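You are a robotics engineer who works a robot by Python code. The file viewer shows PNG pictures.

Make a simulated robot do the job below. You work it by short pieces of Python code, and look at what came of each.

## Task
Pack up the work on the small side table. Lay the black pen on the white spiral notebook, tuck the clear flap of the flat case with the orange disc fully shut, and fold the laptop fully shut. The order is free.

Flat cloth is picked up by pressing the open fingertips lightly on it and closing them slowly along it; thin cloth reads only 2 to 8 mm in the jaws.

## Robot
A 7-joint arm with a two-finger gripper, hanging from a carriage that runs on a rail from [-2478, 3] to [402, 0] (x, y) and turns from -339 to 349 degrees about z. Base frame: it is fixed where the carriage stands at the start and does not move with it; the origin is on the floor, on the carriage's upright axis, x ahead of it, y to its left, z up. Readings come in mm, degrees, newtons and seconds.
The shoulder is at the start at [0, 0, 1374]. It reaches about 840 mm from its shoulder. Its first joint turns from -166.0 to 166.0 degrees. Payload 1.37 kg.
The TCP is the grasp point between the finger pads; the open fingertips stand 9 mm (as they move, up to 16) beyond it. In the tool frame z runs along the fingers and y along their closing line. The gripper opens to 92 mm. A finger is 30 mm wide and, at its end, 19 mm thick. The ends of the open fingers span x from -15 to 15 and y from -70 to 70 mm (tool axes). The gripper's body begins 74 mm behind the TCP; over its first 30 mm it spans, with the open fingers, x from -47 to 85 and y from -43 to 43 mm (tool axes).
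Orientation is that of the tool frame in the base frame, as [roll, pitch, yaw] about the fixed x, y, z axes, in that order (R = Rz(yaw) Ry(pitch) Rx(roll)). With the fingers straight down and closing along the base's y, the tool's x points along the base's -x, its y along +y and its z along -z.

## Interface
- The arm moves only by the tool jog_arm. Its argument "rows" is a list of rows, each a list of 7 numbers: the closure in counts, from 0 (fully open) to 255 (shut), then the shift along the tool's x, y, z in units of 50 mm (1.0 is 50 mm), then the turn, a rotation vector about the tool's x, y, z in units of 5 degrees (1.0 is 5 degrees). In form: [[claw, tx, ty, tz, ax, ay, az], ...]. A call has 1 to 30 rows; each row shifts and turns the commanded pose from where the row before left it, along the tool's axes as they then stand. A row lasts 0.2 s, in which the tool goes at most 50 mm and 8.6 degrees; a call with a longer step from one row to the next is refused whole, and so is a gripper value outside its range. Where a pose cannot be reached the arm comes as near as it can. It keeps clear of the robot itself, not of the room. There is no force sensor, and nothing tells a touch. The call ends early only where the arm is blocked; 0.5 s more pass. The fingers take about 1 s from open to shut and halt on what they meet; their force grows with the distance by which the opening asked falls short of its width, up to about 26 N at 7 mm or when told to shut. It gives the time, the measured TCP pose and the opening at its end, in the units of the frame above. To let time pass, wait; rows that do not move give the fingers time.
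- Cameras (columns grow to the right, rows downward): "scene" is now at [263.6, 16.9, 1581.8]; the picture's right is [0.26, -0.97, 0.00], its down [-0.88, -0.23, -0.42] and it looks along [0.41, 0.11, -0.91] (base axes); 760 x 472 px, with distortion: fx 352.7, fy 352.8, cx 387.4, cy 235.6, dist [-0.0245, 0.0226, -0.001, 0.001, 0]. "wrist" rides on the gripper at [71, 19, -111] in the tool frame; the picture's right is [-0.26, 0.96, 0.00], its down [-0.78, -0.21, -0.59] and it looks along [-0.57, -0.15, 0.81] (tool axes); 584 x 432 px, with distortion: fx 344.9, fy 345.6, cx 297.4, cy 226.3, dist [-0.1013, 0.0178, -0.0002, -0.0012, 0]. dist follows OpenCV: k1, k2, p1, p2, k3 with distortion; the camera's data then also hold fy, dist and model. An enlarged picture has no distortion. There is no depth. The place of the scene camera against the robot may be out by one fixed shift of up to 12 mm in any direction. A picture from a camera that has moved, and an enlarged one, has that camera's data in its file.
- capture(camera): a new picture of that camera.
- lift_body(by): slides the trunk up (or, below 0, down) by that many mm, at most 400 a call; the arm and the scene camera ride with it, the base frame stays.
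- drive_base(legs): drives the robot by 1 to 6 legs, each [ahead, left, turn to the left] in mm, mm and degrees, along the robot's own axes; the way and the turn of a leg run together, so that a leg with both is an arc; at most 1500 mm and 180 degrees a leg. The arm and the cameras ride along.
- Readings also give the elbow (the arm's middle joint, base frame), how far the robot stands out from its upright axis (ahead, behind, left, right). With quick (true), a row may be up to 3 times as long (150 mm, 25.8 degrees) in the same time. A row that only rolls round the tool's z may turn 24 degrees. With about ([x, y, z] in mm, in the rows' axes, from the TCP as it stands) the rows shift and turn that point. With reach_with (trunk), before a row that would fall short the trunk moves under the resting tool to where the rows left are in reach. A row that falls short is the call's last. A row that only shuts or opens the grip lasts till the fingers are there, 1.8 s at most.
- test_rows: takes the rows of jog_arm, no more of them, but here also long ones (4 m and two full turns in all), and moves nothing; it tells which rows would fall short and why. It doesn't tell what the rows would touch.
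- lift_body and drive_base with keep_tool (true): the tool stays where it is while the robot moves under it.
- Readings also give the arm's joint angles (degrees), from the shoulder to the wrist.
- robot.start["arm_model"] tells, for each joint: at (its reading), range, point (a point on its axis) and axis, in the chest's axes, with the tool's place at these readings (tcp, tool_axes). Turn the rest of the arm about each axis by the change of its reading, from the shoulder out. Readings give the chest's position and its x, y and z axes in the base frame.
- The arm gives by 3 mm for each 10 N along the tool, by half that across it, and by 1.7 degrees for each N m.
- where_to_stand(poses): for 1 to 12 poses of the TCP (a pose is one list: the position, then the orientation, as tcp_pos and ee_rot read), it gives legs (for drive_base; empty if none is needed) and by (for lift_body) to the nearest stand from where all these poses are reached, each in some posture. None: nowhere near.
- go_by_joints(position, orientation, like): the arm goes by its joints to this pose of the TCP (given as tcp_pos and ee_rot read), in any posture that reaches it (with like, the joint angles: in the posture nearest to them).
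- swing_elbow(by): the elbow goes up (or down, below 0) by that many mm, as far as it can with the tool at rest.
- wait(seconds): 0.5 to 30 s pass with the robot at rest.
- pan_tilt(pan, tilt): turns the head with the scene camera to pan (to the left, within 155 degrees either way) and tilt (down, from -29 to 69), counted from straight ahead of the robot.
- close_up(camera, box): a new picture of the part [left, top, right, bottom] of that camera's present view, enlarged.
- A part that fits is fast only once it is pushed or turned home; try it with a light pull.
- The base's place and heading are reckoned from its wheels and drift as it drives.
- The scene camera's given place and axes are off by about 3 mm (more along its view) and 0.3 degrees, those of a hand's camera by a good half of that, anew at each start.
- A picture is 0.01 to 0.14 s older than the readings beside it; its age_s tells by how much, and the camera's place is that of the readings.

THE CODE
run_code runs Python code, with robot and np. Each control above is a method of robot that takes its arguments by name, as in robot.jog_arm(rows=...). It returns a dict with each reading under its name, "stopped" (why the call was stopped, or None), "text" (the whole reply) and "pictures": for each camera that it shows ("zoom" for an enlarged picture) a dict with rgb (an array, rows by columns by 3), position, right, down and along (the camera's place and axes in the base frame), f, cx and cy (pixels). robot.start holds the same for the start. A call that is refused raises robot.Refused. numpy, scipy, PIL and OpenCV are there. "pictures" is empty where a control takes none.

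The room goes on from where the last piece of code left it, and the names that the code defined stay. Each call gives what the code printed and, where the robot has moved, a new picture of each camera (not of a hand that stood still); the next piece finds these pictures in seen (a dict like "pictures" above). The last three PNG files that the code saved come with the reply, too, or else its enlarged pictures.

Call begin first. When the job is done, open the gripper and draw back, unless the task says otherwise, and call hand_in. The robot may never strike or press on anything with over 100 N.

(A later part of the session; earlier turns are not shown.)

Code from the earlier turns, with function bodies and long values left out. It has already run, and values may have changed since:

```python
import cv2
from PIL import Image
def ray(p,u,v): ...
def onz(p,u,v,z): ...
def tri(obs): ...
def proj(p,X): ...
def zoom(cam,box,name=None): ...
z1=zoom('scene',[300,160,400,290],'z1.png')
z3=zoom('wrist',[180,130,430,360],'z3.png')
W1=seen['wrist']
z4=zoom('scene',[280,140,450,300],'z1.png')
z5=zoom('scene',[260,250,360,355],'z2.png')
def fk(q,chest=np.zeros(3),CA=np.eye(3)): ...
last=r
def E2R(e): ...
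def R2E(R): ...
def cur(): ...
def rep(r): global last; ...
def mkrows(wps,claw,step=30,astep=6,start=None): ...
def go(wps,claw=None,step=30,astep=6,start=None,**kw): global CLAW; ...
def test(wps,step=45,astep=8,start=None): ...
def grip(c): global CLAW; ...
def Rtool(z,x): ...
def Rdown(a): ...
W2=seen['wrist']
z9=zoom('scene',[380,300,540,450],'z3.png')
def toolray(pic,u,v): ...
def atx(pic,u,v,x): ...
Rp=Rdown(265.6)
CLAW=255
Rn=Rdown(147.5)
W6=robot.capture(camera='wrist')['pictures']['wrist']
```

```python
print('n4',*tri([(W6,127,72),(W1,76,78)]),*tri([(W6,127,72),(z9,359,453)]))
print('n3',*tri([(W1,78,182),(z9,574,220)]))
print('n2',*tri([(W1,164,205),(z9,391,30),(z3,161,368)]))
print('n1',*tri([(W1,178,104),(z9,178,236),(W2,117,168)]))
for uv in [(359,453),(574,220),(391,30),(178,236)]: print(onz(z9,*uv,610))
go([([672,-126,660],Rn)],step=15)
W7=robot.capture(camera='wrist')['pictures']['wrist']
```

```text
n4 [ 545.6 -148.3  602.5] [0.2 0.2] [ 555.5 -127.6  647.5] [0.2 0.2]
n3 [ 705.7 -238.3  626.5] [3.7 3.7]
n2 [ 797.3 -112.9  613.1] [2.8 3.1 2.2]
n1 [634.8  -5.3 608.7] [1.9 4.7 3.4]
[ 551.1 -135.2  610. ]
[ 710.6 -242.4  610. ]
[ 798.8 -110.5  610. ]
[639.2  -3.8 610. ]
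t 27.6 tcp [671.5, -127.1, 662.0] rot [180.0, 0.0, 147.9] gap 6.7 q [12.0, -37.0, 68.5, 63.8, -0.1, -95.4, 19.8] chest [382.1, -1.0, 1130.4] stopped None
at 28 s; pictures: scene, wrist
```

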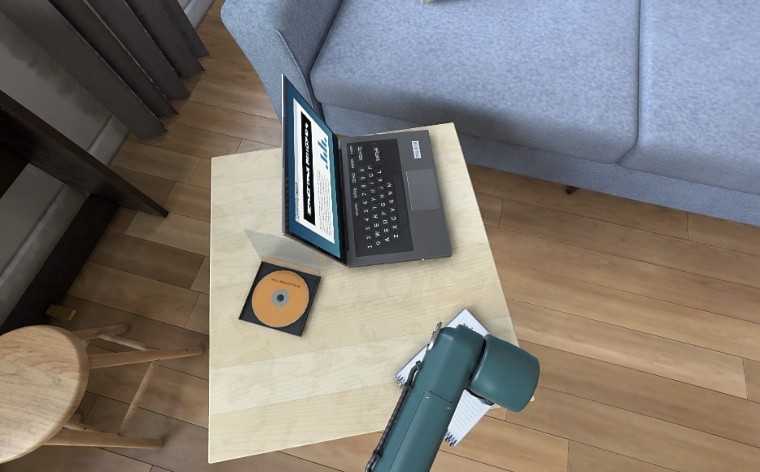

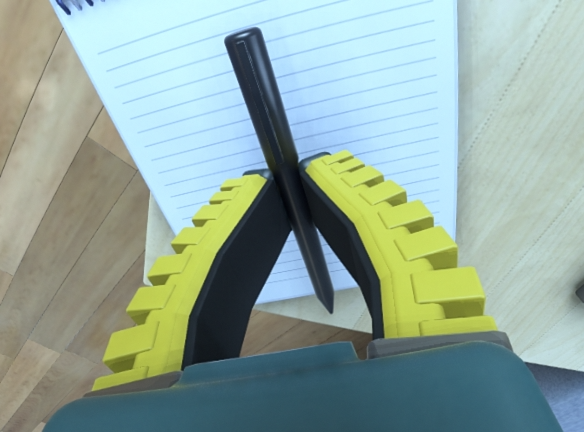

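```python
def ortho(p,c,ax,ay,nx,ny,res=0.5):
    xs=(np.arange(nx)-nx/2)*res;ys=(np.arange(ny)-ny/2)*res
    X=np.array(c)[None,None]+xs[None,:,None]*np.array(ax)+ys[:,None,None]*np.array(ay)
    uv=proj(p,X.reshape(-1,3)).reshape(ny,nx,2).astype(np.float32)
    return cv2.remap(p['rgb'],uv[...,0],uv[...,1],cv2.INTER_LINEAR)
a=np.radians(57.5);ax=[np.cos(a),np.sin(a),0];ay=[np.sin(a),-np.cos(a),0]
ims=[np.hstack([ortho(p,[673,-125,z],ax,ay,400,480) for p in (W6,W7,z9)]) for z in (606,614)]
Image.fromarray(np.vstack(ims)).save('o.png')
```

```text
at 28 s; pictures: o.png
```

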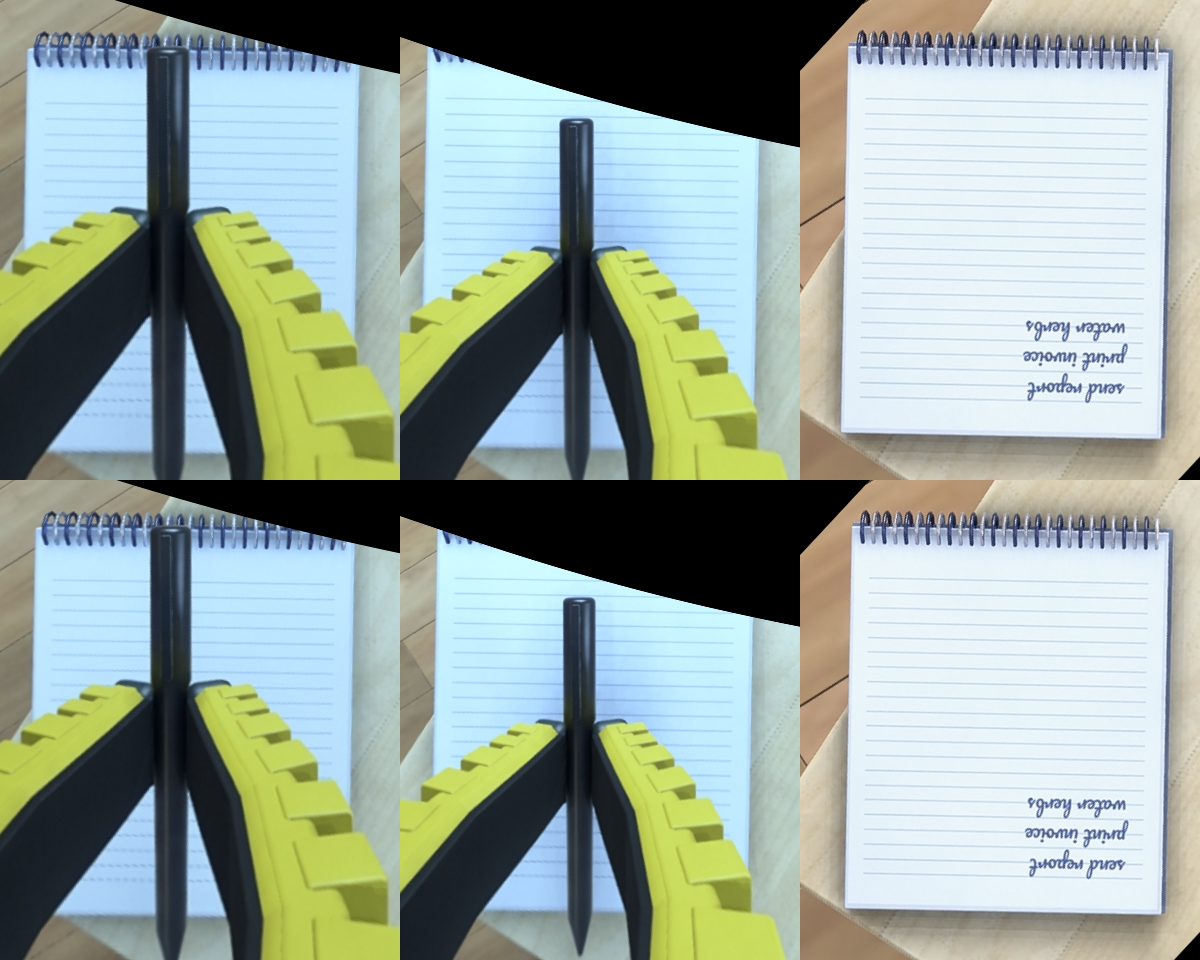

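```python
go([([673,-125,640],Rn)],step=8)
def dz(d,c=None):
    p,R=cur();v=R.T@np.array(d,float)/50
    return rep(robot.jog_arm(rows=[[CLAW if c is None else c,*map(float,v),0,0,0]]))
for i in range(3): dz([0,0,-2])
b5=zoom('wrist',[180,10,430,330],'z1.png')
```

```text
t 28.6 tcp [672.7, -124.8, 639.2] rot [-179.9, 0.0, 147.3] gap 6.7 q [11.6, -35.2, 65.4, 60.6, -0.1, -90.8, 20.7] chest [381.6, -0.8, 1137.7] stopped None
t 29.1 tcp [671.1, -125.4, 636.0] rot [-179.9, 0.0, 147.3] gap 6.7 q [11.6, -35.1, 65.2, 60.4, -0.1, -90.5, 20.7] chest [381.5, -0.8, 1137.7] stopped None
t 29.8 tcp [673.2, -125.4, 634.5] rot [-179.9, 0.0, 147.3] gap 6.7 q [11.8, -34.7, 64.8, 60.0, -0.1, -90.1, 20.6] chest [381.5, -0.8, 1137.7] stopped None
t 30.3 tcp [672.6, -126.8, 632.5] rot [-179.9, 0.1, 147.3] gap 6.7 q [11.8, -34.5, 64.6, 59.8, -0.1, -89.8, 20.6] chest [381.5, -0.8, 1137.7] stopped None
at 30 s; pictures: scene, wrist, z1.png
```

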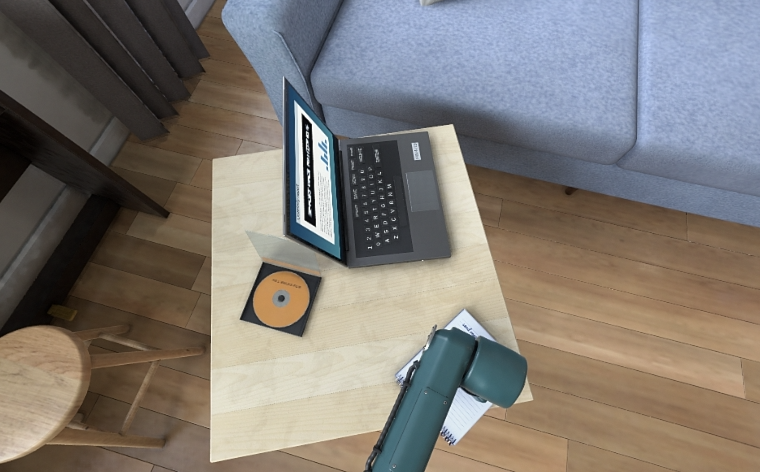

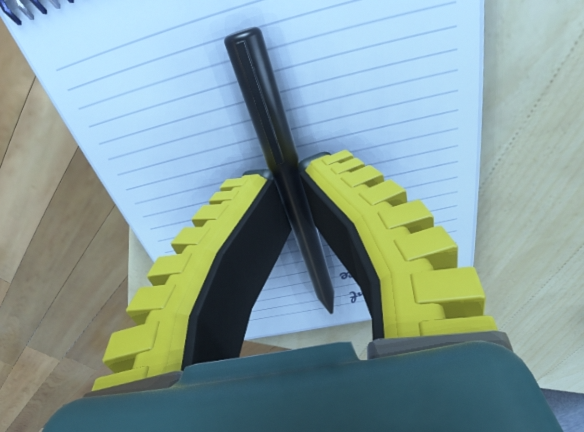

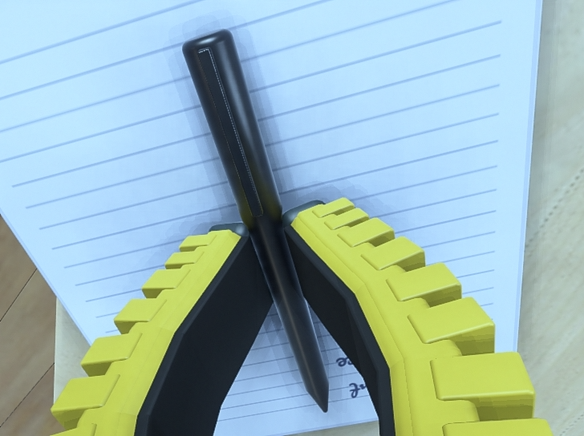

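```python
W8=seen['wrist']
for z in (608,610,612,614,616):
    A=onz(W8,77,109,z);B=onz(W8,455,22,z);print(z,A,B,(B-A)@ax)
ims=[np.hstack([ortho(p,[673,-125,z],ax,ay,400,480) for p in (W6,W7,W8)]) for z in (610,614)]
Image.fromarray(np.vstack(ims)).save('o.png')
def fkz():
    return fk(last['joint angles'],np.array(last['chest position']),np.array(last['chest axes']).T)[0]
print(fkz());dz([0,0,-2]);print(fkz())
```

```text
608 [ 584.8 -161.1  608. ] [671.8 -41.6 608. ] 147.54031254688357
610 [ 585.4 -159.7  610. ] [671.1 -42.  610. ] 145.35128713817608
612 [ 586.  -158.4  612. ] [670.4 -42.5 612. ] 143.16226172946867
614 [ 586.5 -157.1  614. ] [669.7 -42.9 614. ] 140.97323632076112
616 [ 587.1 -155.8  616. ] [669.  -43.3 616. ] 138.78421091205368
[ 673.4 -126.   633.5]
t 30.8 tcp [674.1, -125.9, 629.5] rot [-179.9, 0.1, 147.3] gap 6.7 q [11.8, -34.3, 64.3, 59.5, -0.1, -89.4, 20.6] chest [381.5, -0.8, 1137.7] stopped None
[ 673.4 -126.   631. ]
at 31 s; pictures: scene, wrist, o.png
```

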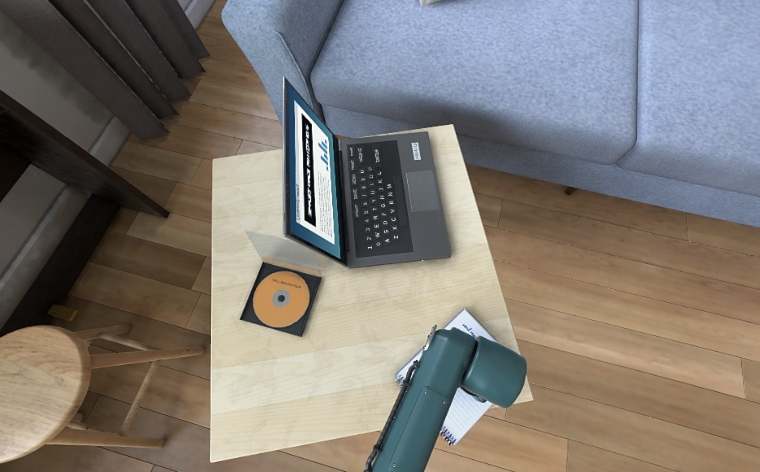

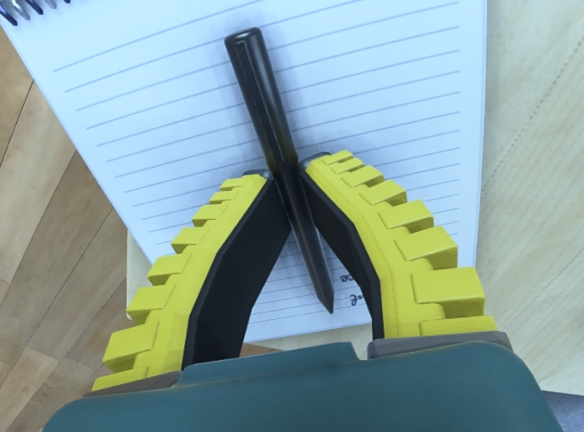

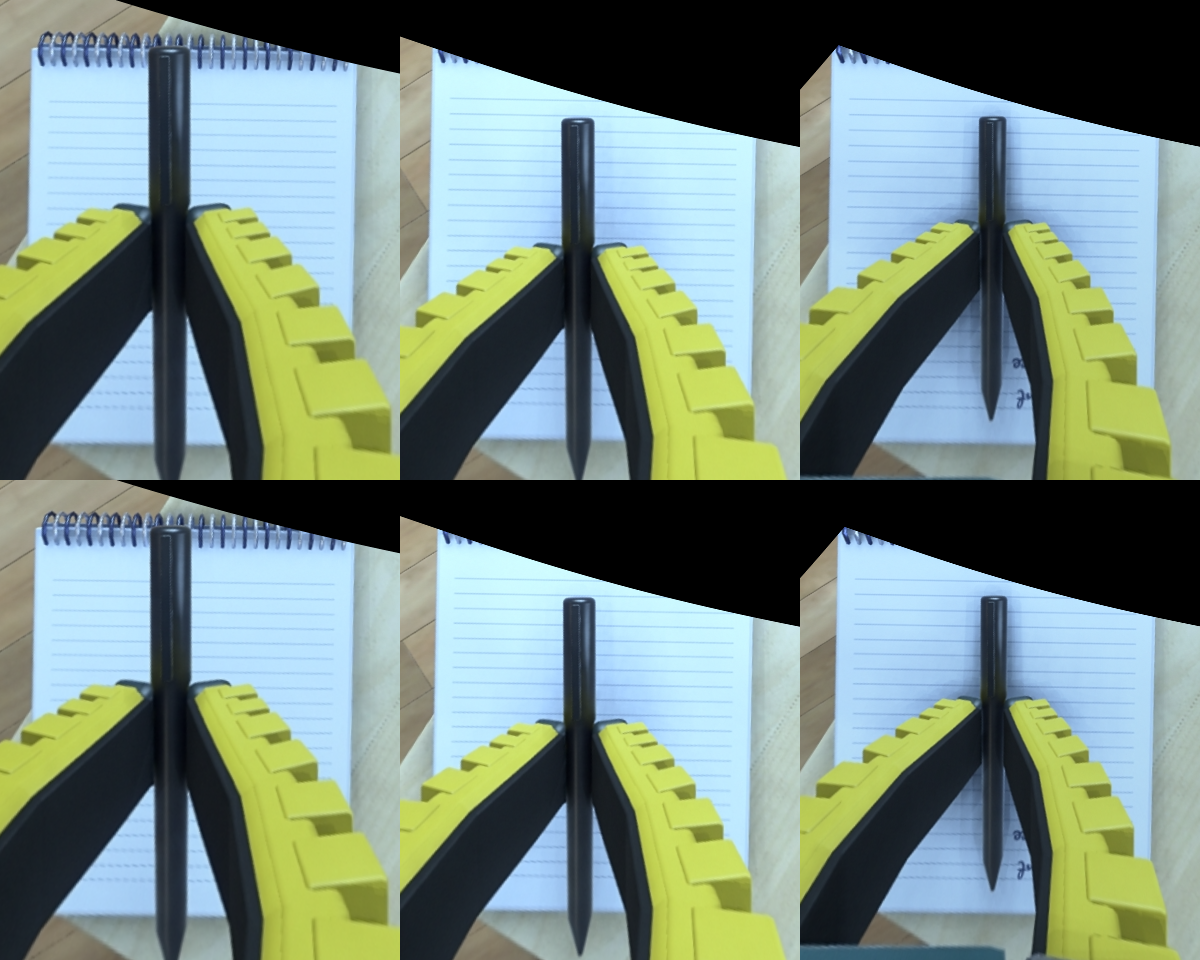

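```python
zprev=fkz()[2]
for i in range(4):
    dz([0,0,-1.5]);z=fkz()[2];print(z,zprev-z)
    if zprev-z<0.7: break
    zprev=z
```

```text
t 31.3 tcp [673.3, -126.2, 629.1] rot [-179.9, 0.0, 147.3] gap 6.7 q [11.8, -34.2, 64.1, 59.4, -0.1, -89.3, 20.6] chest [381.5, -0.8, 1137.7] stopped None
629.611893283437 1.357661976616555
t 31.7 tcp [672.7, -125.5, 628.9] rot [-179.9, 0.1, 147.3] gap 7.2 q [11.8, -34.2, 64.0, 59.3, -0.1, -89.1, 20.6] chest [381.5, -0.8, 1137.7] stopped None
628.4082930242977 1.2036002591393071
t 32.0 tcp [674.7, -124.7, 628.3] rot [-179.8, 0.2, 147.3] gap 7.9 q [11.6, -34.2, 63.9, 59.3, -0.2, -88.9, 20.7] chest [381.5, -1.1, 1137.8] stopped None
627.9439341813395 0.46435884295817687
at 32 s; pictures: scene, wrist
```

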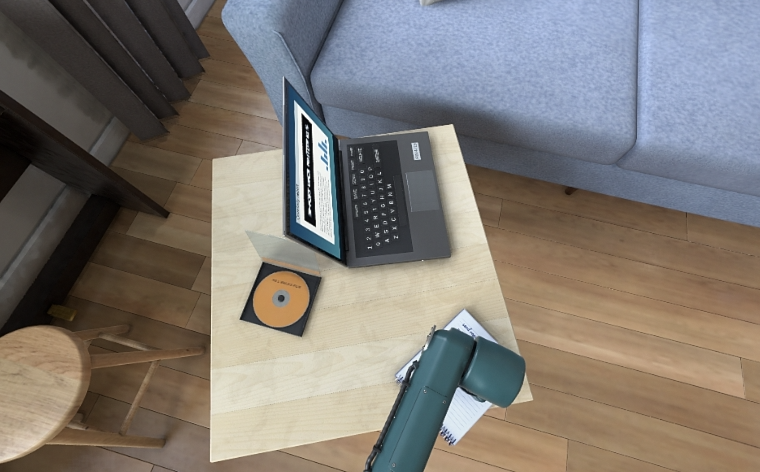

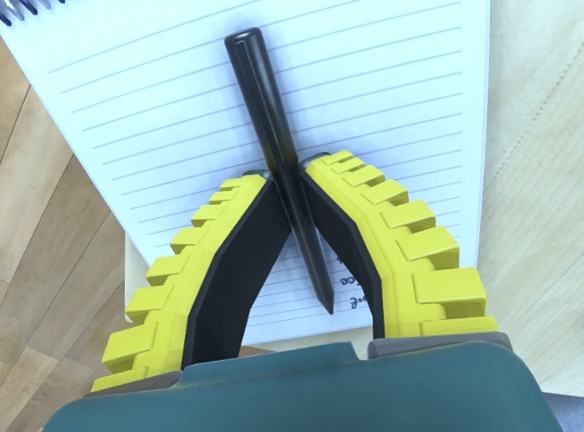

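```python
dz([0,0,2.3])
rep(robot.jog_arm(rows=[[c,0,0,0,0,0,0] for c in (240,228,216,204,190,175)]));CLAW=175
b6=zoom('wrist',[180,10,430,330],'z1.png')
p,R=cur()
go([(p+[0,0,15],R)],step=6)
go([(p+[0,0,110],R)],step=30)
```

```text
t 32.5 tcp [673.0, -125.0, 627.5] rot [-179.8, 0.2, 147.3] gap 7.0 q [11.7, -34.5, 64.1, 59.6, -0.2, -89.0, 20.7] chest [381.4, -0.8, 1137.7] stopped None
t 34.4 tcp [673.3, -125.3, 627.9] rot [-179.8, 0.2, 147.3] gap 28.5 q [11.7, -34.5, 64.1, 59.6, -0.1, -89.1, 20.6] chest [381.5, -0.8, 1137.7] stopped None
t 35.5 tcp [672.2, -125.8, 643.3] rot [-179.8, 0.2, 147.3] gap 29.5 q [11.7, -35.6, 65.8, 61.3, -0.1, -91.3, 20.7] chest [381.4, -0.8, 1137.7] stopped None
t 36.6 tcp [673.4, -124.8, 739.5] rot [-180.0, 0.4, 147.3] gap 29.5 q [11.5, -39.5, 75.1, 69.9, -0.2, -105.2, 20.7] chest [380.3, -1.1, 1144.6] stopped None
at 37 s; pictures: scene, wrist, z1.png
```

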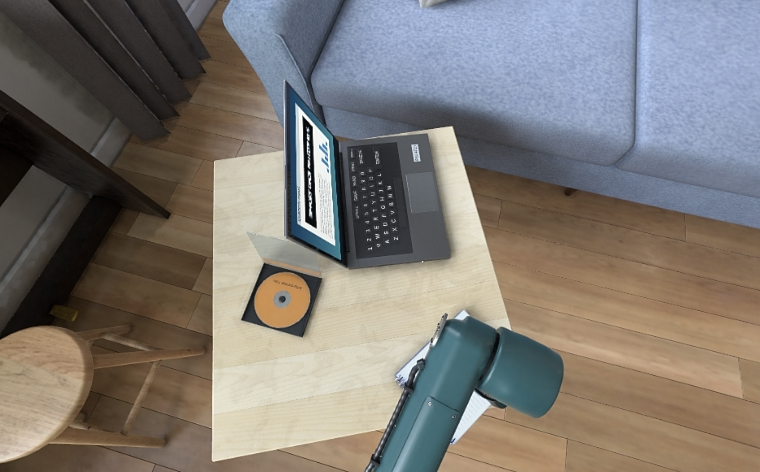

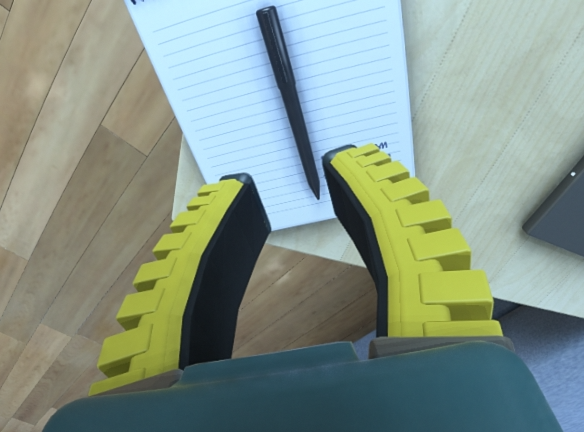

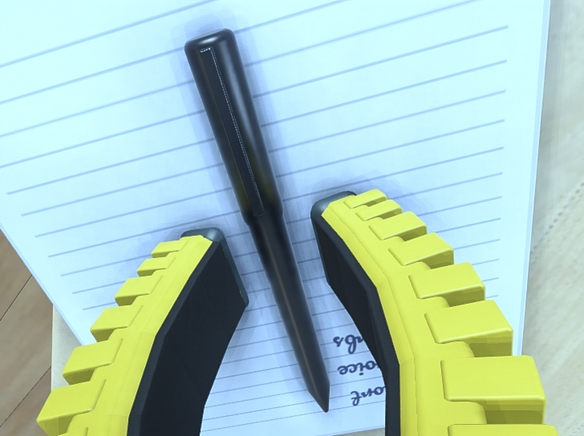

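```python
go([([620,60,800],Rdown(180)),([660,300,800],Rdown(180))],step=35,astep=7,claw=255)
rep(robot.drive_base(legs=[[18,0,0]]))
rep(robot.lift_body(by=-70,keep_tool=True))
def Rlean(l): return Rtool([0,-np.sin(np.radians(l)),-np.cos(np.radians(l))],[-1,0,0])
test([([700,315,810],Rlean(15)),([840,315,810],Rlean(15)),([840,305,725],Rlean(15)),([726,290,700],Rlean(0)),([690,265,625],Rlean(0))])
```

```text
t 39.7 tcp [661.9, 298.8, 798.5] rot [-179.9, -0.5, 179.6] gap 0.0 q [-55.6, -11.5, 71.8, 49.4, 0.4, -110.1, 55.6] chest [381.6, -1.3, 1155.6] stopped None
t 40.8 tcp [679.6, 300.7, 799.2] rot [179.8, -0.4, 179.7] gap 0.0 q [-55.5, -11.6, 71.9, 49.6, 0.5, -109.9, 55.5] chest [398.1, -0.3, 1153.5] stopped None
t 43.0 tcp [680.2, 300.4, 798.9] rot [179.8, -0.4, 179.7] gap 0.0 q [-55.4, -10.0, 73.3, 51.2, 0.5, -114.6, 55.5] chest [399.3, 0.5, 1125.7] stopped None
13 every row is in reach
at 43 s; pictures: scene, wrist
```

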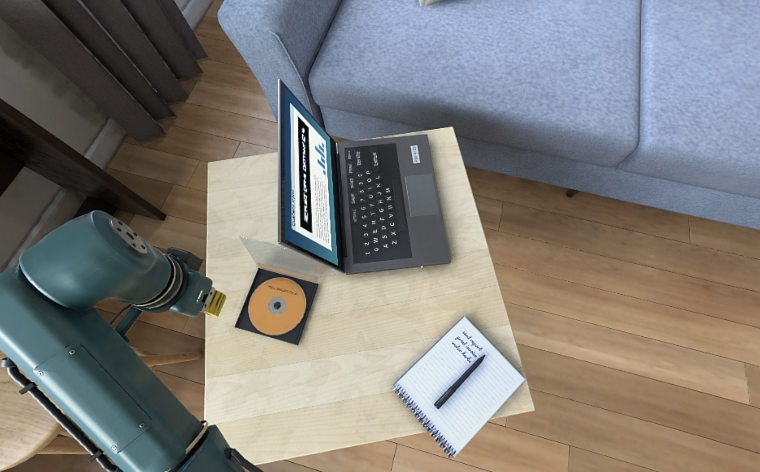

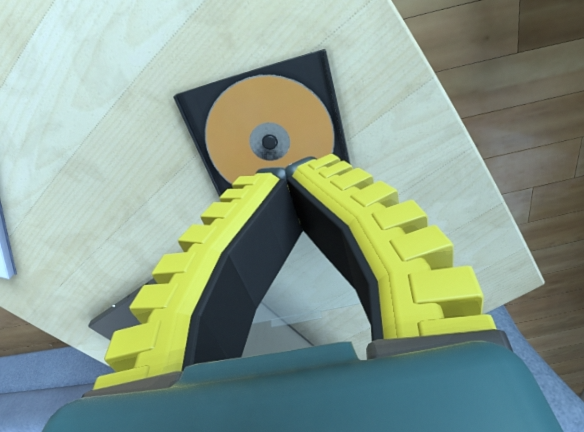

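```python
go([([740,320,790],Rlean(15)),([790,318,785],Rlean(15))],step=25,astep=5)
W9=robot.capture(camera='wrist')['pictures']['wrist']
c1=zoom('wrist',[120,0,460,330],'z1.png')
go([([842,315,785],Rlean(15))],step=20)
W10=robot.capture(camera='wrist')['pictures']['wrist']
c2=zoom('wrist',[120,0,460,330],'z2.png')
```

```text
t 45.0 tcp [788.9, 317.4, 785.2] rot [-165.1, -0.1, -180.0] gap 0.0 q [-50.5, 33.5, 42.8, 18.0, -9.8, -105.6, 48.4] chest [398.0, -0.8, 1137.0] stopped None
t 46.1 tcp [841.3, 316.9, 786.2] rot [-165.0, -0.1, -180.0] gap 0.0 q [-46.3, 53.8, 24.8, 10.0, -10.3, -99.3, 45.3] chest [399.2, 0.6, 1121.7] stopped None
at 46 s; pictures: scene, wrist, z1.png, z2.png
```

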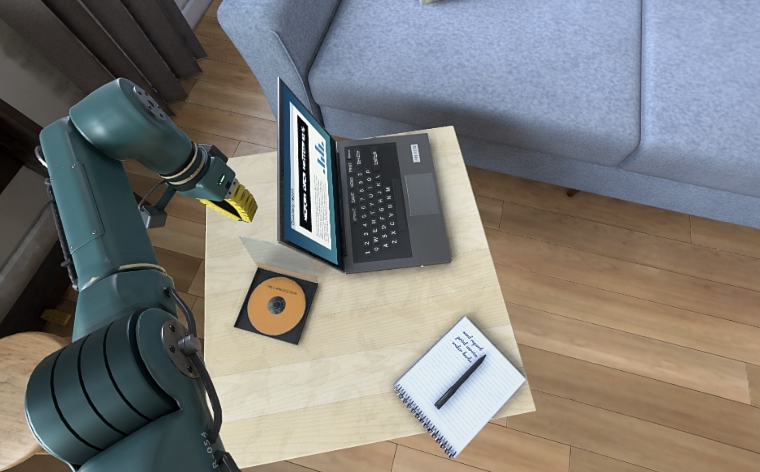

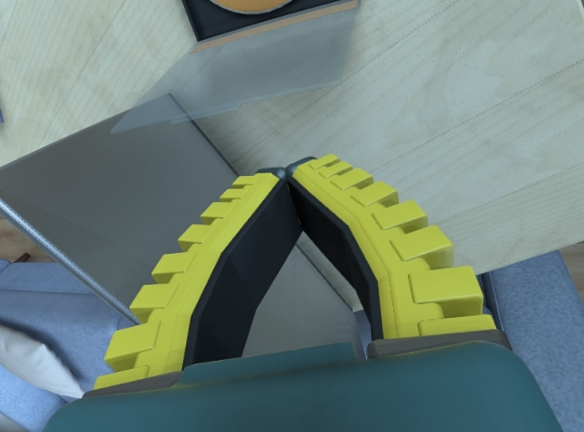

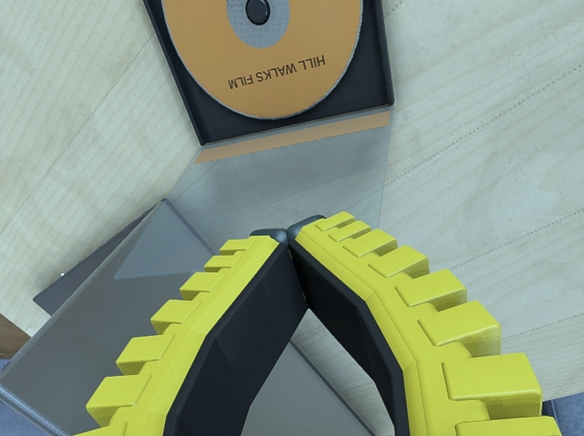

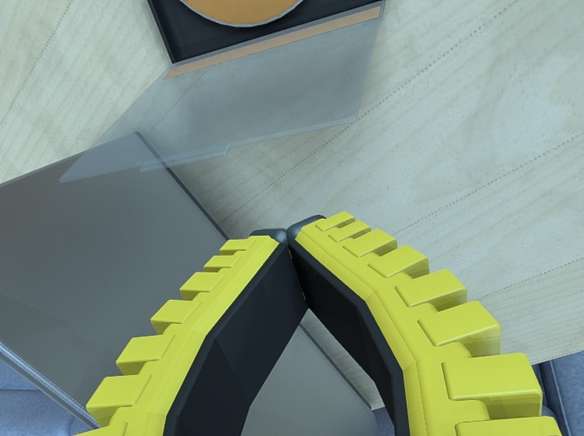

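```python
print('flapR',*tri([(c1,113,278),(c2,60,181)]))
print('flapL',*tri([(c2,354,121),(z1,313,32),(z5,248,71)]), onz(c2,354,121,735))
print('c3',*tri([(c1,202,146),(c2,174,64)]))
print('c4',onz(c1,394,104,606))
print('l1',*tri([(c1,165,198),(c2,136,131)]))
print('lid near',*tri([(c1,0,378),(z4,227,396)]))
test([([840,308,722],Rlean(15))],step=15)
```

```text
flapR [811.2 192.6 734.5] [1. 1.]
flapL [811.9 331.6 735.5] [0.7 0.8 1.4] [811.4 331.2 735. ]
c3 [787.6 194.7 604.9] [0.7 0.7]
c4 [786.8 330.9 606. ]
l1 [820.9 143.7 604.3] [0.4 0.4]
lid near [793.4 221.8 823. ] [1.9 1.9]
5 every row is in reach
at 46 s; pictures: scene, wrist
```

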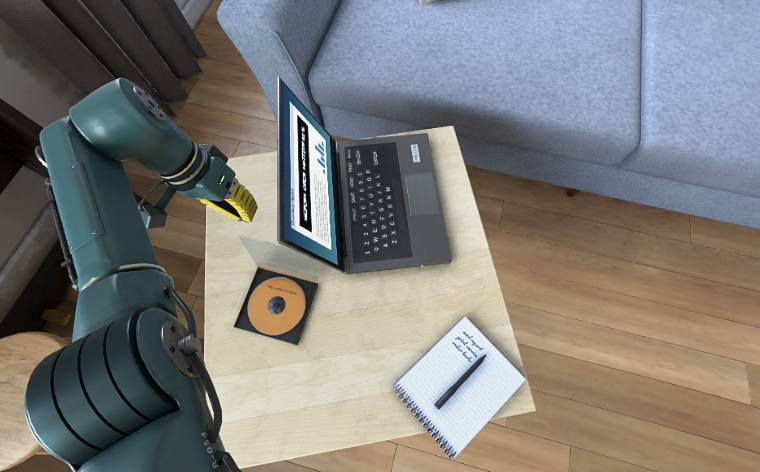

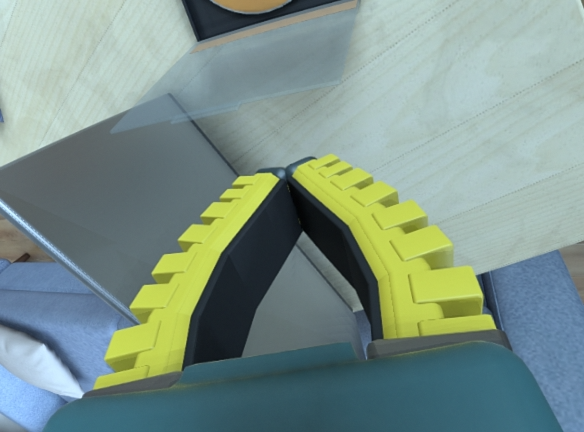

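```python
go([([840,304,728],Rlean(15))],step=15)
Hx,Hz=789,604
def flap_pose(th,y,lean,rad=110):
    R=Rlean(lean);t=np.radians(th)
    E=np.array([Hx-rad*np.cos(t),y,Hz+rad*np.sin(t)])
    return E-R@np.array([15,0,14.]),R
print(flap_pose(100,300,15)[0])
go([flap_pose(th,300,15) for th in (102,96,90,84,78)],step=5)
c3=zoom('scene',[190,190,350,360],'z1.png')
```

```text
t 47.3 tcp [843.1, 303.6, 727.4] rot [-164.5, -0.1, -180.0] gap 0.0 q [-45.5, 53.1, 19.1, 10.8, -10.8, -93.9, 45.5] chest [398.4, -0.0, 1110.3] stopped None
[823.1 303.6 725.9]
t 50.7 tcp [780.0, 303.7, 723.7] rot [-165.3, 0.5, 179.9] gap 0.0 q [-50.4, 26.3, 42.9, 24.8, -10.1, -104.8, 48.4] chest [398.4, 0.3, 1107.6] stopped None
at 51 s; pictures: scene, wrist, z1.png
```

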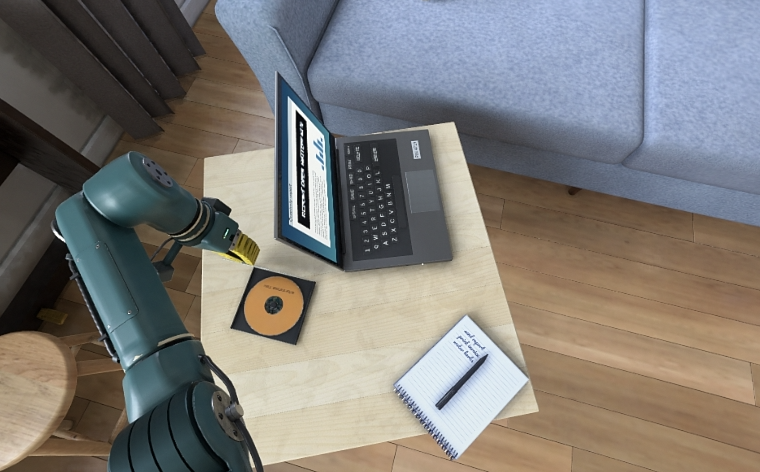

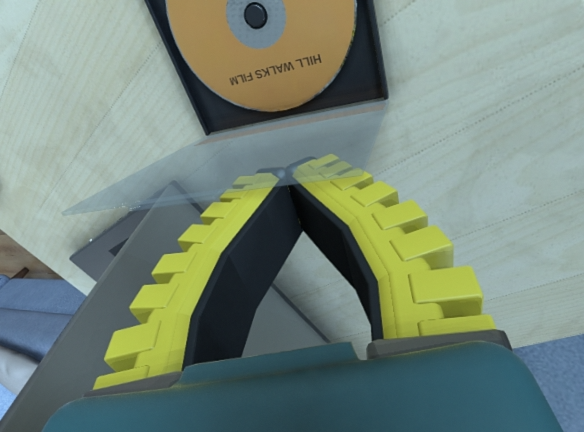

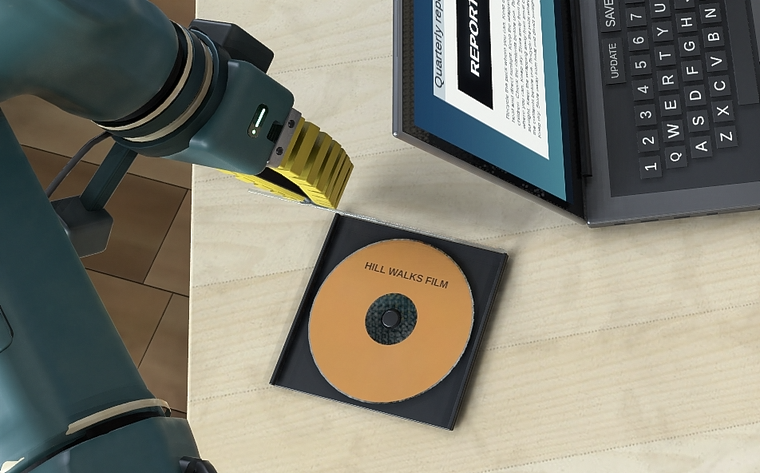

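```python
go([flap_pose(th,300,l) for th,l in ((72,15),(66,13),(60,11),(54,9),(48,7),(42,5),(36,3),(30,1),(24,0),(18,0))],step=6)
c4=zoom('scene',[190,220,350,380],'z1.png')
```

```text
t 55.1 tcp [699.5, 298.5, 652.2] rot [-180.0, -0.3, -179.8] gap 0.0 q [-53.3, -5.5, 55.6, 44.9, 0.2, -95.0, 52.8] chest [398.6, 0.2, 1112.8] stopped None
at 55 s; pictures: scene, wrist, z1.png
```

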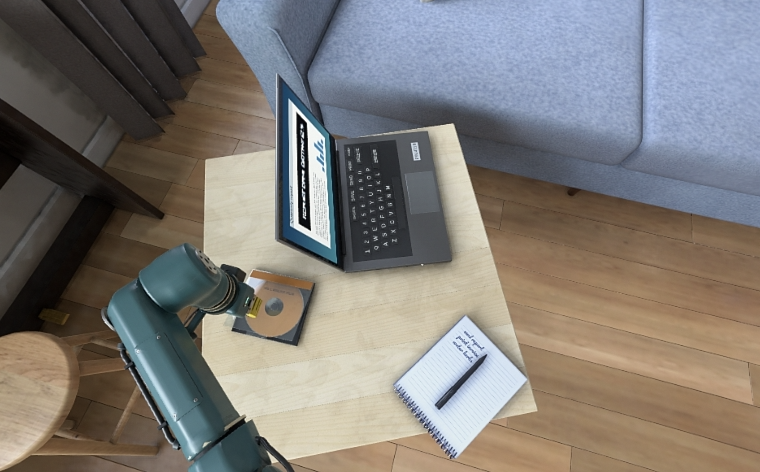

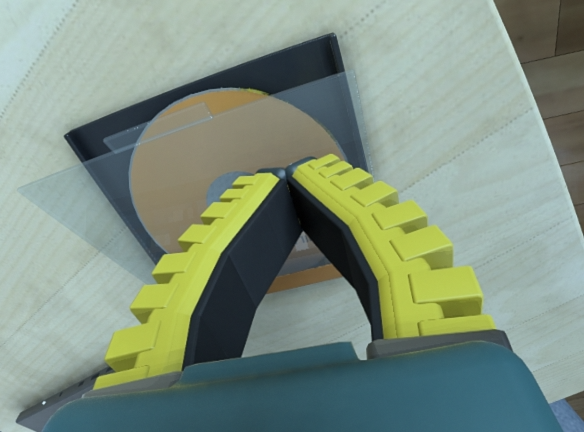

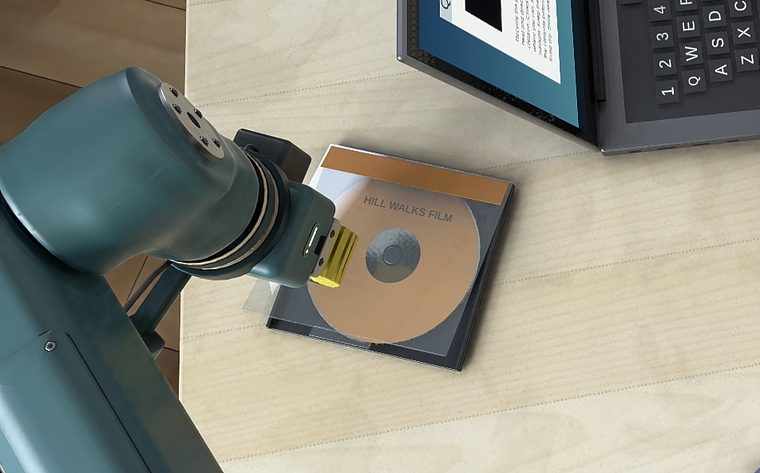

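```python
R0=Rlean(0)
go([([699.5,299,670],R0),([682,263,670],R0)],step=12)
c5=zoom('wrist',[0,0,400,330],'z1.png')
go([([680,263,634],R0)],step=5)
print(fkz())
c6=zoom('wrist',[40,0,440,330],'z2.png')
```

```text
t 56.8 tcp [680.9, 264.2, 671.2] rot [179.9, -0.3, -179.8] gap 0.0 q [-52.3, -17.2, 61.9, 53.9, 0.2, -98.6, 51.8] chest [399.9, 0.2, 1120.5] stopped None
t 58.7 tcp [681.2, 262.2, 632.1] rot [179.9, 0.1, 179.9] gap 0.0 q [-52.4, -15.8, 57.4, 51.1, 0.0, -92.6, 52.2] chest [399.9, 0.2, 1120.6] stopped None
[681.4 262.8 633. ]
at 59 s; pictures: scene, wrist, z1.png, z2.png
```

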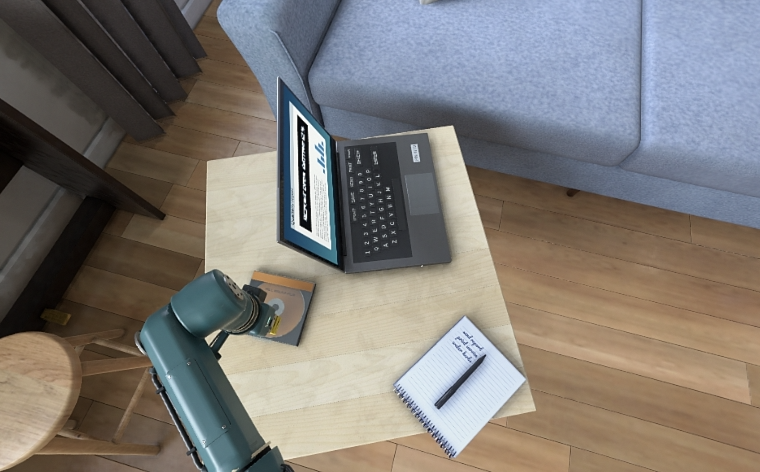

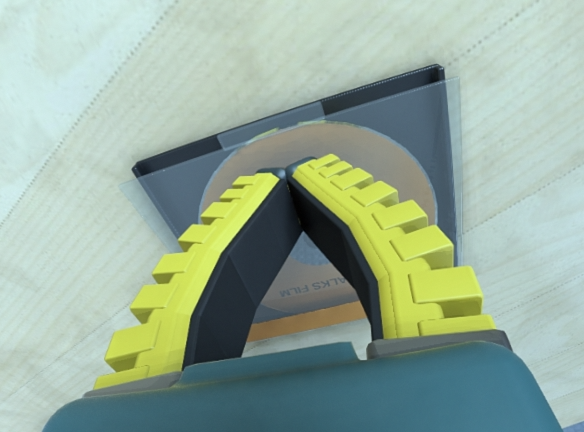

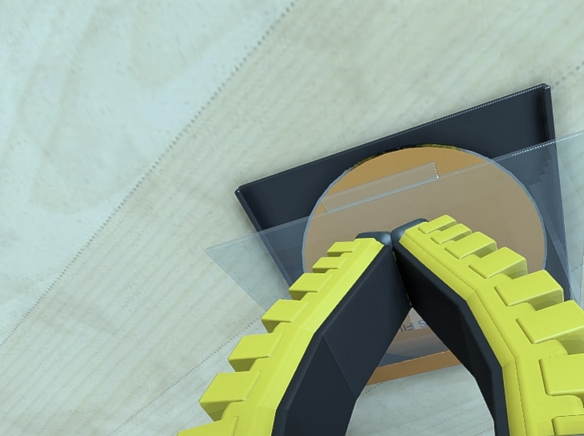

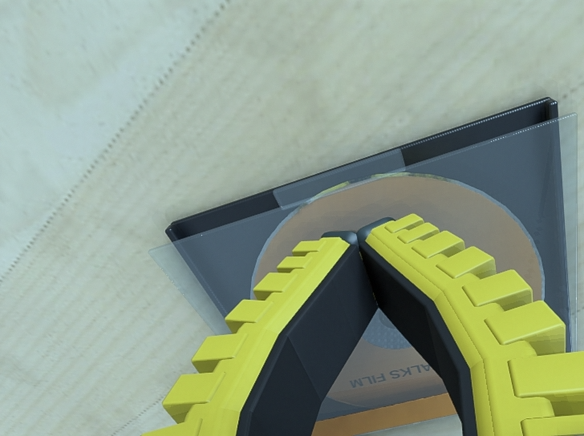

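```python
z0=fkz()[2];cmd=z0
for i in range(8):
    dz([0,0,-2]);cmd-=2;z=fkz()[2];print('cmd',round(cmd,1),'z',round(z,1),'lag',round(z-cmd,1))
    if z-cmd>2.5: break
c7=zoom('wrist',[100,20,500,330],'z2.png')
```

```text
t 59.2 tcp [681.3, 262.7, 630.7] rot [179.9, 0.1, 179.9] gap 0.0 q [-52.3, -15.6, 57.1, 50.9, 0.0, -92.3, 52.2] chest [399.9, 0.2, 1120.5] stopped None
cmd 631.0 z 631.0 lag -0.0
t 59.7 tcp [680.5, 261.6, 628.5] rot [179.9, 0.1, 179.9] gap 0.0 q [-52.3, -15.5, 56.8, 50.7, 0.0, -91.9, 52.2] chest [399.9, 0.2, 1120.5] stopped None
cmd 629.0 z 628.5 lag -0.6
t 60.2 tcp [681.1, 262.9, 626.7] rot [179.9, 0.1, 179.9] gap 0.0 q [-52.2, -15.1, 56.4, 50.3, 0.0, -91.5, 52.1] chest [400.0, 0.2, 1120.5] stopped None
cmd 627.0 z 626.1 lag -0.9
t 60.7 tcp [681.0, 261.9, 624.4] rot [179.9, 0.1, 179.9] gap 0.0 q [-52.3, -15.3, 56.3, 50.3, 0.0, -91.2, 52.2] chest [399.8, 0.1, 1120.5] stopped None
cmd 625.0 z 624.0 lag -1.0
t 62.0 tcp [681.7, 262.3, 623.7] rot [179.8, 0.1, 179.9] gap 0.0 q [-52.2, -15.1, 56.0, 50.1, 0.0, -90.9, 52.0] chest [400.0, 0.4, 1120.6] stopped None
cmd 623.0 z 622.3 lag -0.7
t 62.5 tcp [681.5, 262.3, 623.4] rot [179.9, 0.2, 179.9] gap 0.0 q [-52.3, -15.1, 56.0, 50.1, -0.1, -90.8, 52.2] chest [400.2, 0.2, 1120.7] stopped None
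cmd 621.0 z 622.5 lag 1.5
t 62.9 tcp [681.5, 262.4, 623.2] rot [179.9, 0.2, 179.9] gap 0.0 q [-52.3, -15.0, 55.9, 50.1, -0.1, -90.8, 52.2] chest [400.1, 0.1, 1120.6] stopped None
cmd 619.0 z 622.4 lag 3.3
at 63 s; pictures: scene, wrist, z2.png
```

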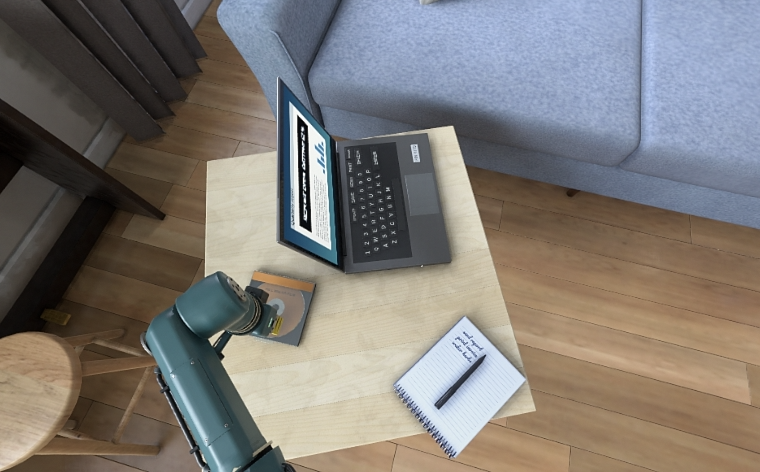

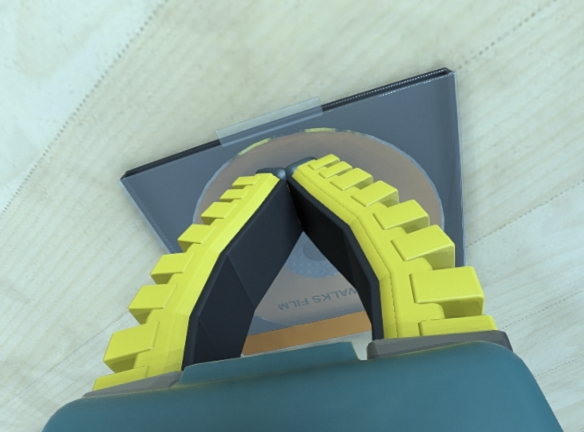

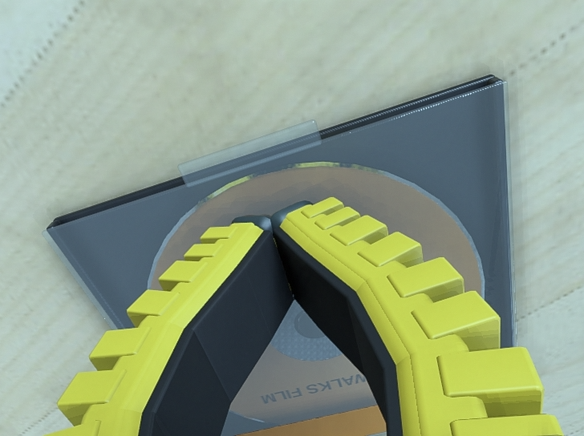

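```python
dz([0,0,-2]);print(fkz())
c8=zoom('wrist',[100,20,500,330],'z1.png')
dz([0,0,6]);dz([0,0,10])
c9=zoom('wrist',[100,20,500,330],'z2.png')
go([([660,263,700],R0)],step=20)
```

```text
t 63.3 tcp [683.4, 263.5, 622.1] rot [179.9, 0.2, 179.9] gap 0.0 q [-52.3, -14.9, 55.8, 50.0, -0.1, -90.7, 52.2] chest [399.9, 0.1, 1120.7] stopped None
[682.7 262.5 621.8]
t 63.9 tcp [681.7, 261.3, 623.2] rot [179.9, 0.2, 179.9] gap 0.0 q [-52.3, -15.3, 56.1, 50.3, 0.0, -90.9, 52.2] chest [400.1, 0.2, 1120.4] stopped None
t 64.6 tcp [681.1, 261.8, 631.2] rot [179.9, 0.1, 179.9] gap 0.0 q [-52.4, -16.0, 57.2, 51.3, 0.0, -92.4, 52.2] chest [400.0, 0.2, 1120.5] stopped None
t 65.8 tcp [658.8, 262.6, 701.9] rot [179.8, 0.2, 179.9] gap 0.0 q [-55.3, -22.7, 66.5, 60.2, -0.1, -103.7, 55.1] chest [400.0, 0.2, 1120.5] stopped None
at 66 s; pictures: scene, wrist, z1.png, z2.png
```

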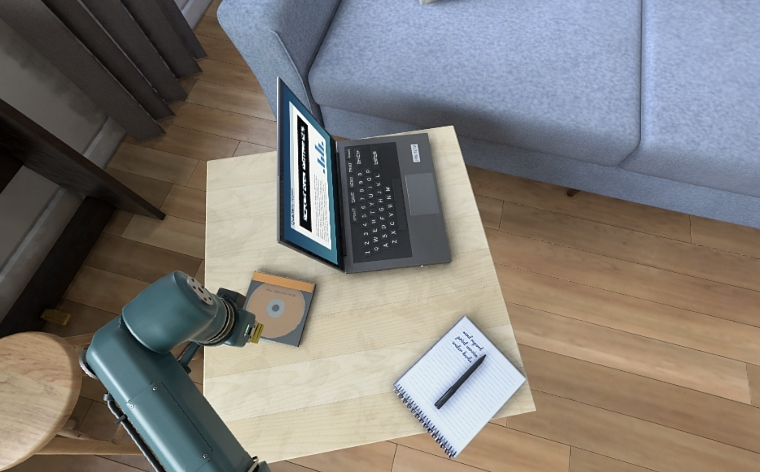

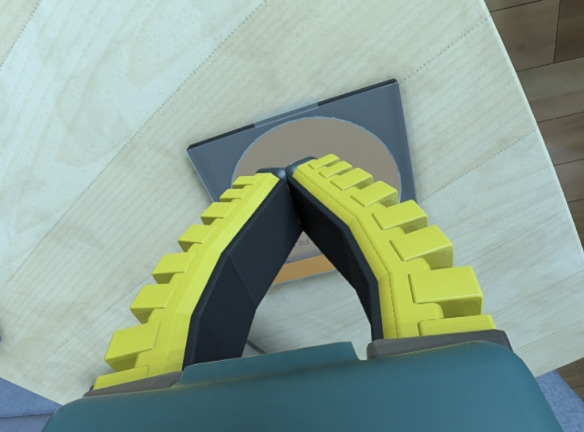

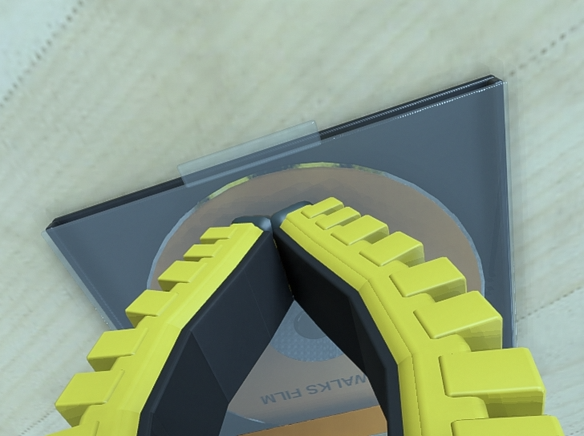

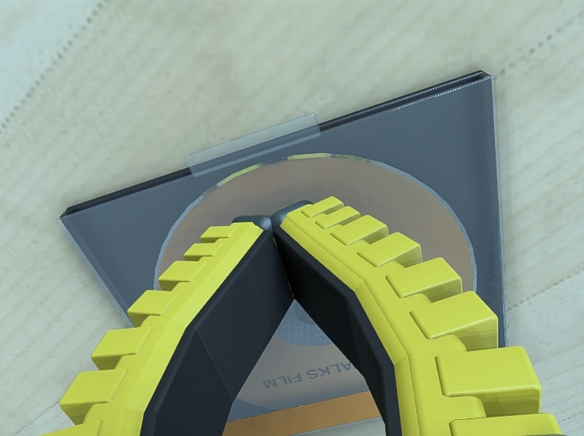

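```python
def Rpitch(a,head=0):
    a=np.radians(a);h=np.radians(head);u=np.array([np.cos(h),np.sin(h),0])
    return Rtool(u*np.sin(a)+[0,0,-np.cos(a)],-u*np.cos(a)+[0,0,-np.sin(a)])
Rv=Rpitch(35,35)
wps=[([650,235,700],Rpitch(15,15)),([640,215,650],Rv)]
test(wps)
go(wps,step=20,astep=5,claw=60)
d1=zoom('wrist',[150,20,450,240],'z1.png')
```

```text
7 every row is in reach
t 68.6 tcp [638.9, 215.1, 649.0] rot [-179.7, 35.0, -145.0] gap 70.3 q [-63.8, -55.9, 53.5, 86.6, -19.9, -54.3, 35.8] chest [399.9, 0.1, 1120.6] stopped None
at 69 s; pictures: scene, wrist, z1.png
```

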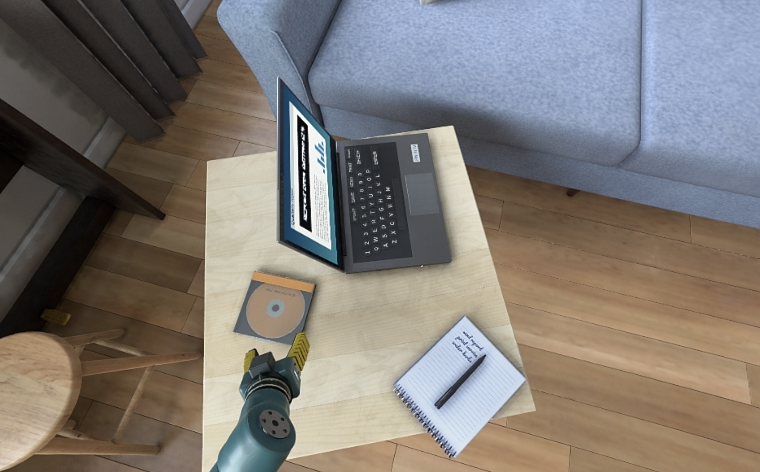

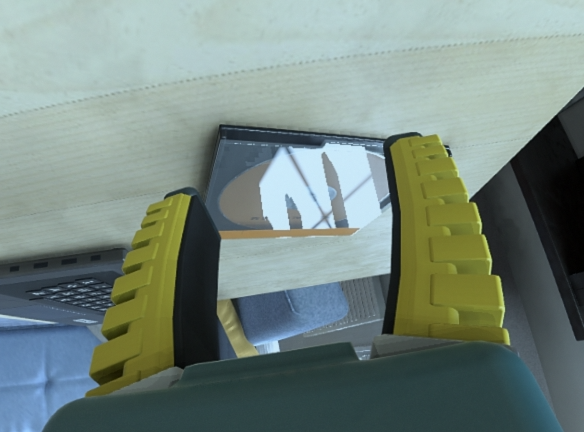

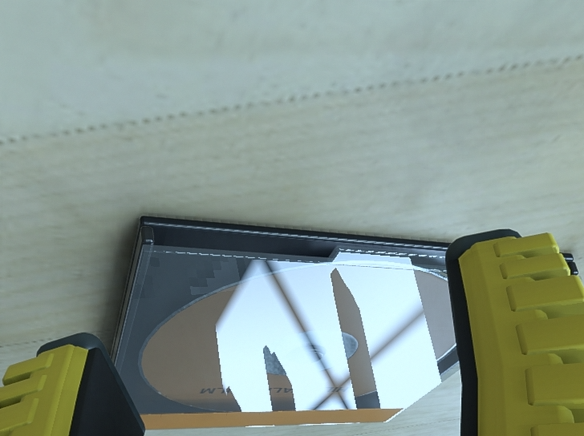

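```python
d2=zoom('wrist',[185,110,305,240])
Image.fromarray(d2['rgb'][::-1,::-1]).resize((1168,872),Image.LANCZOS).save('z1.png')
d3=zoom('wrist',[200,110,270,170])
Image.fromarray(np.clip((d3['rgb'][::-1,::-1]/255.)**0.6*255,0,255).astype(np.uint8)).resize((1168,872),Image.LANCZOS).save('z2.png')
```

```text
at 69 s; pictures: z1.png, z2.png
```

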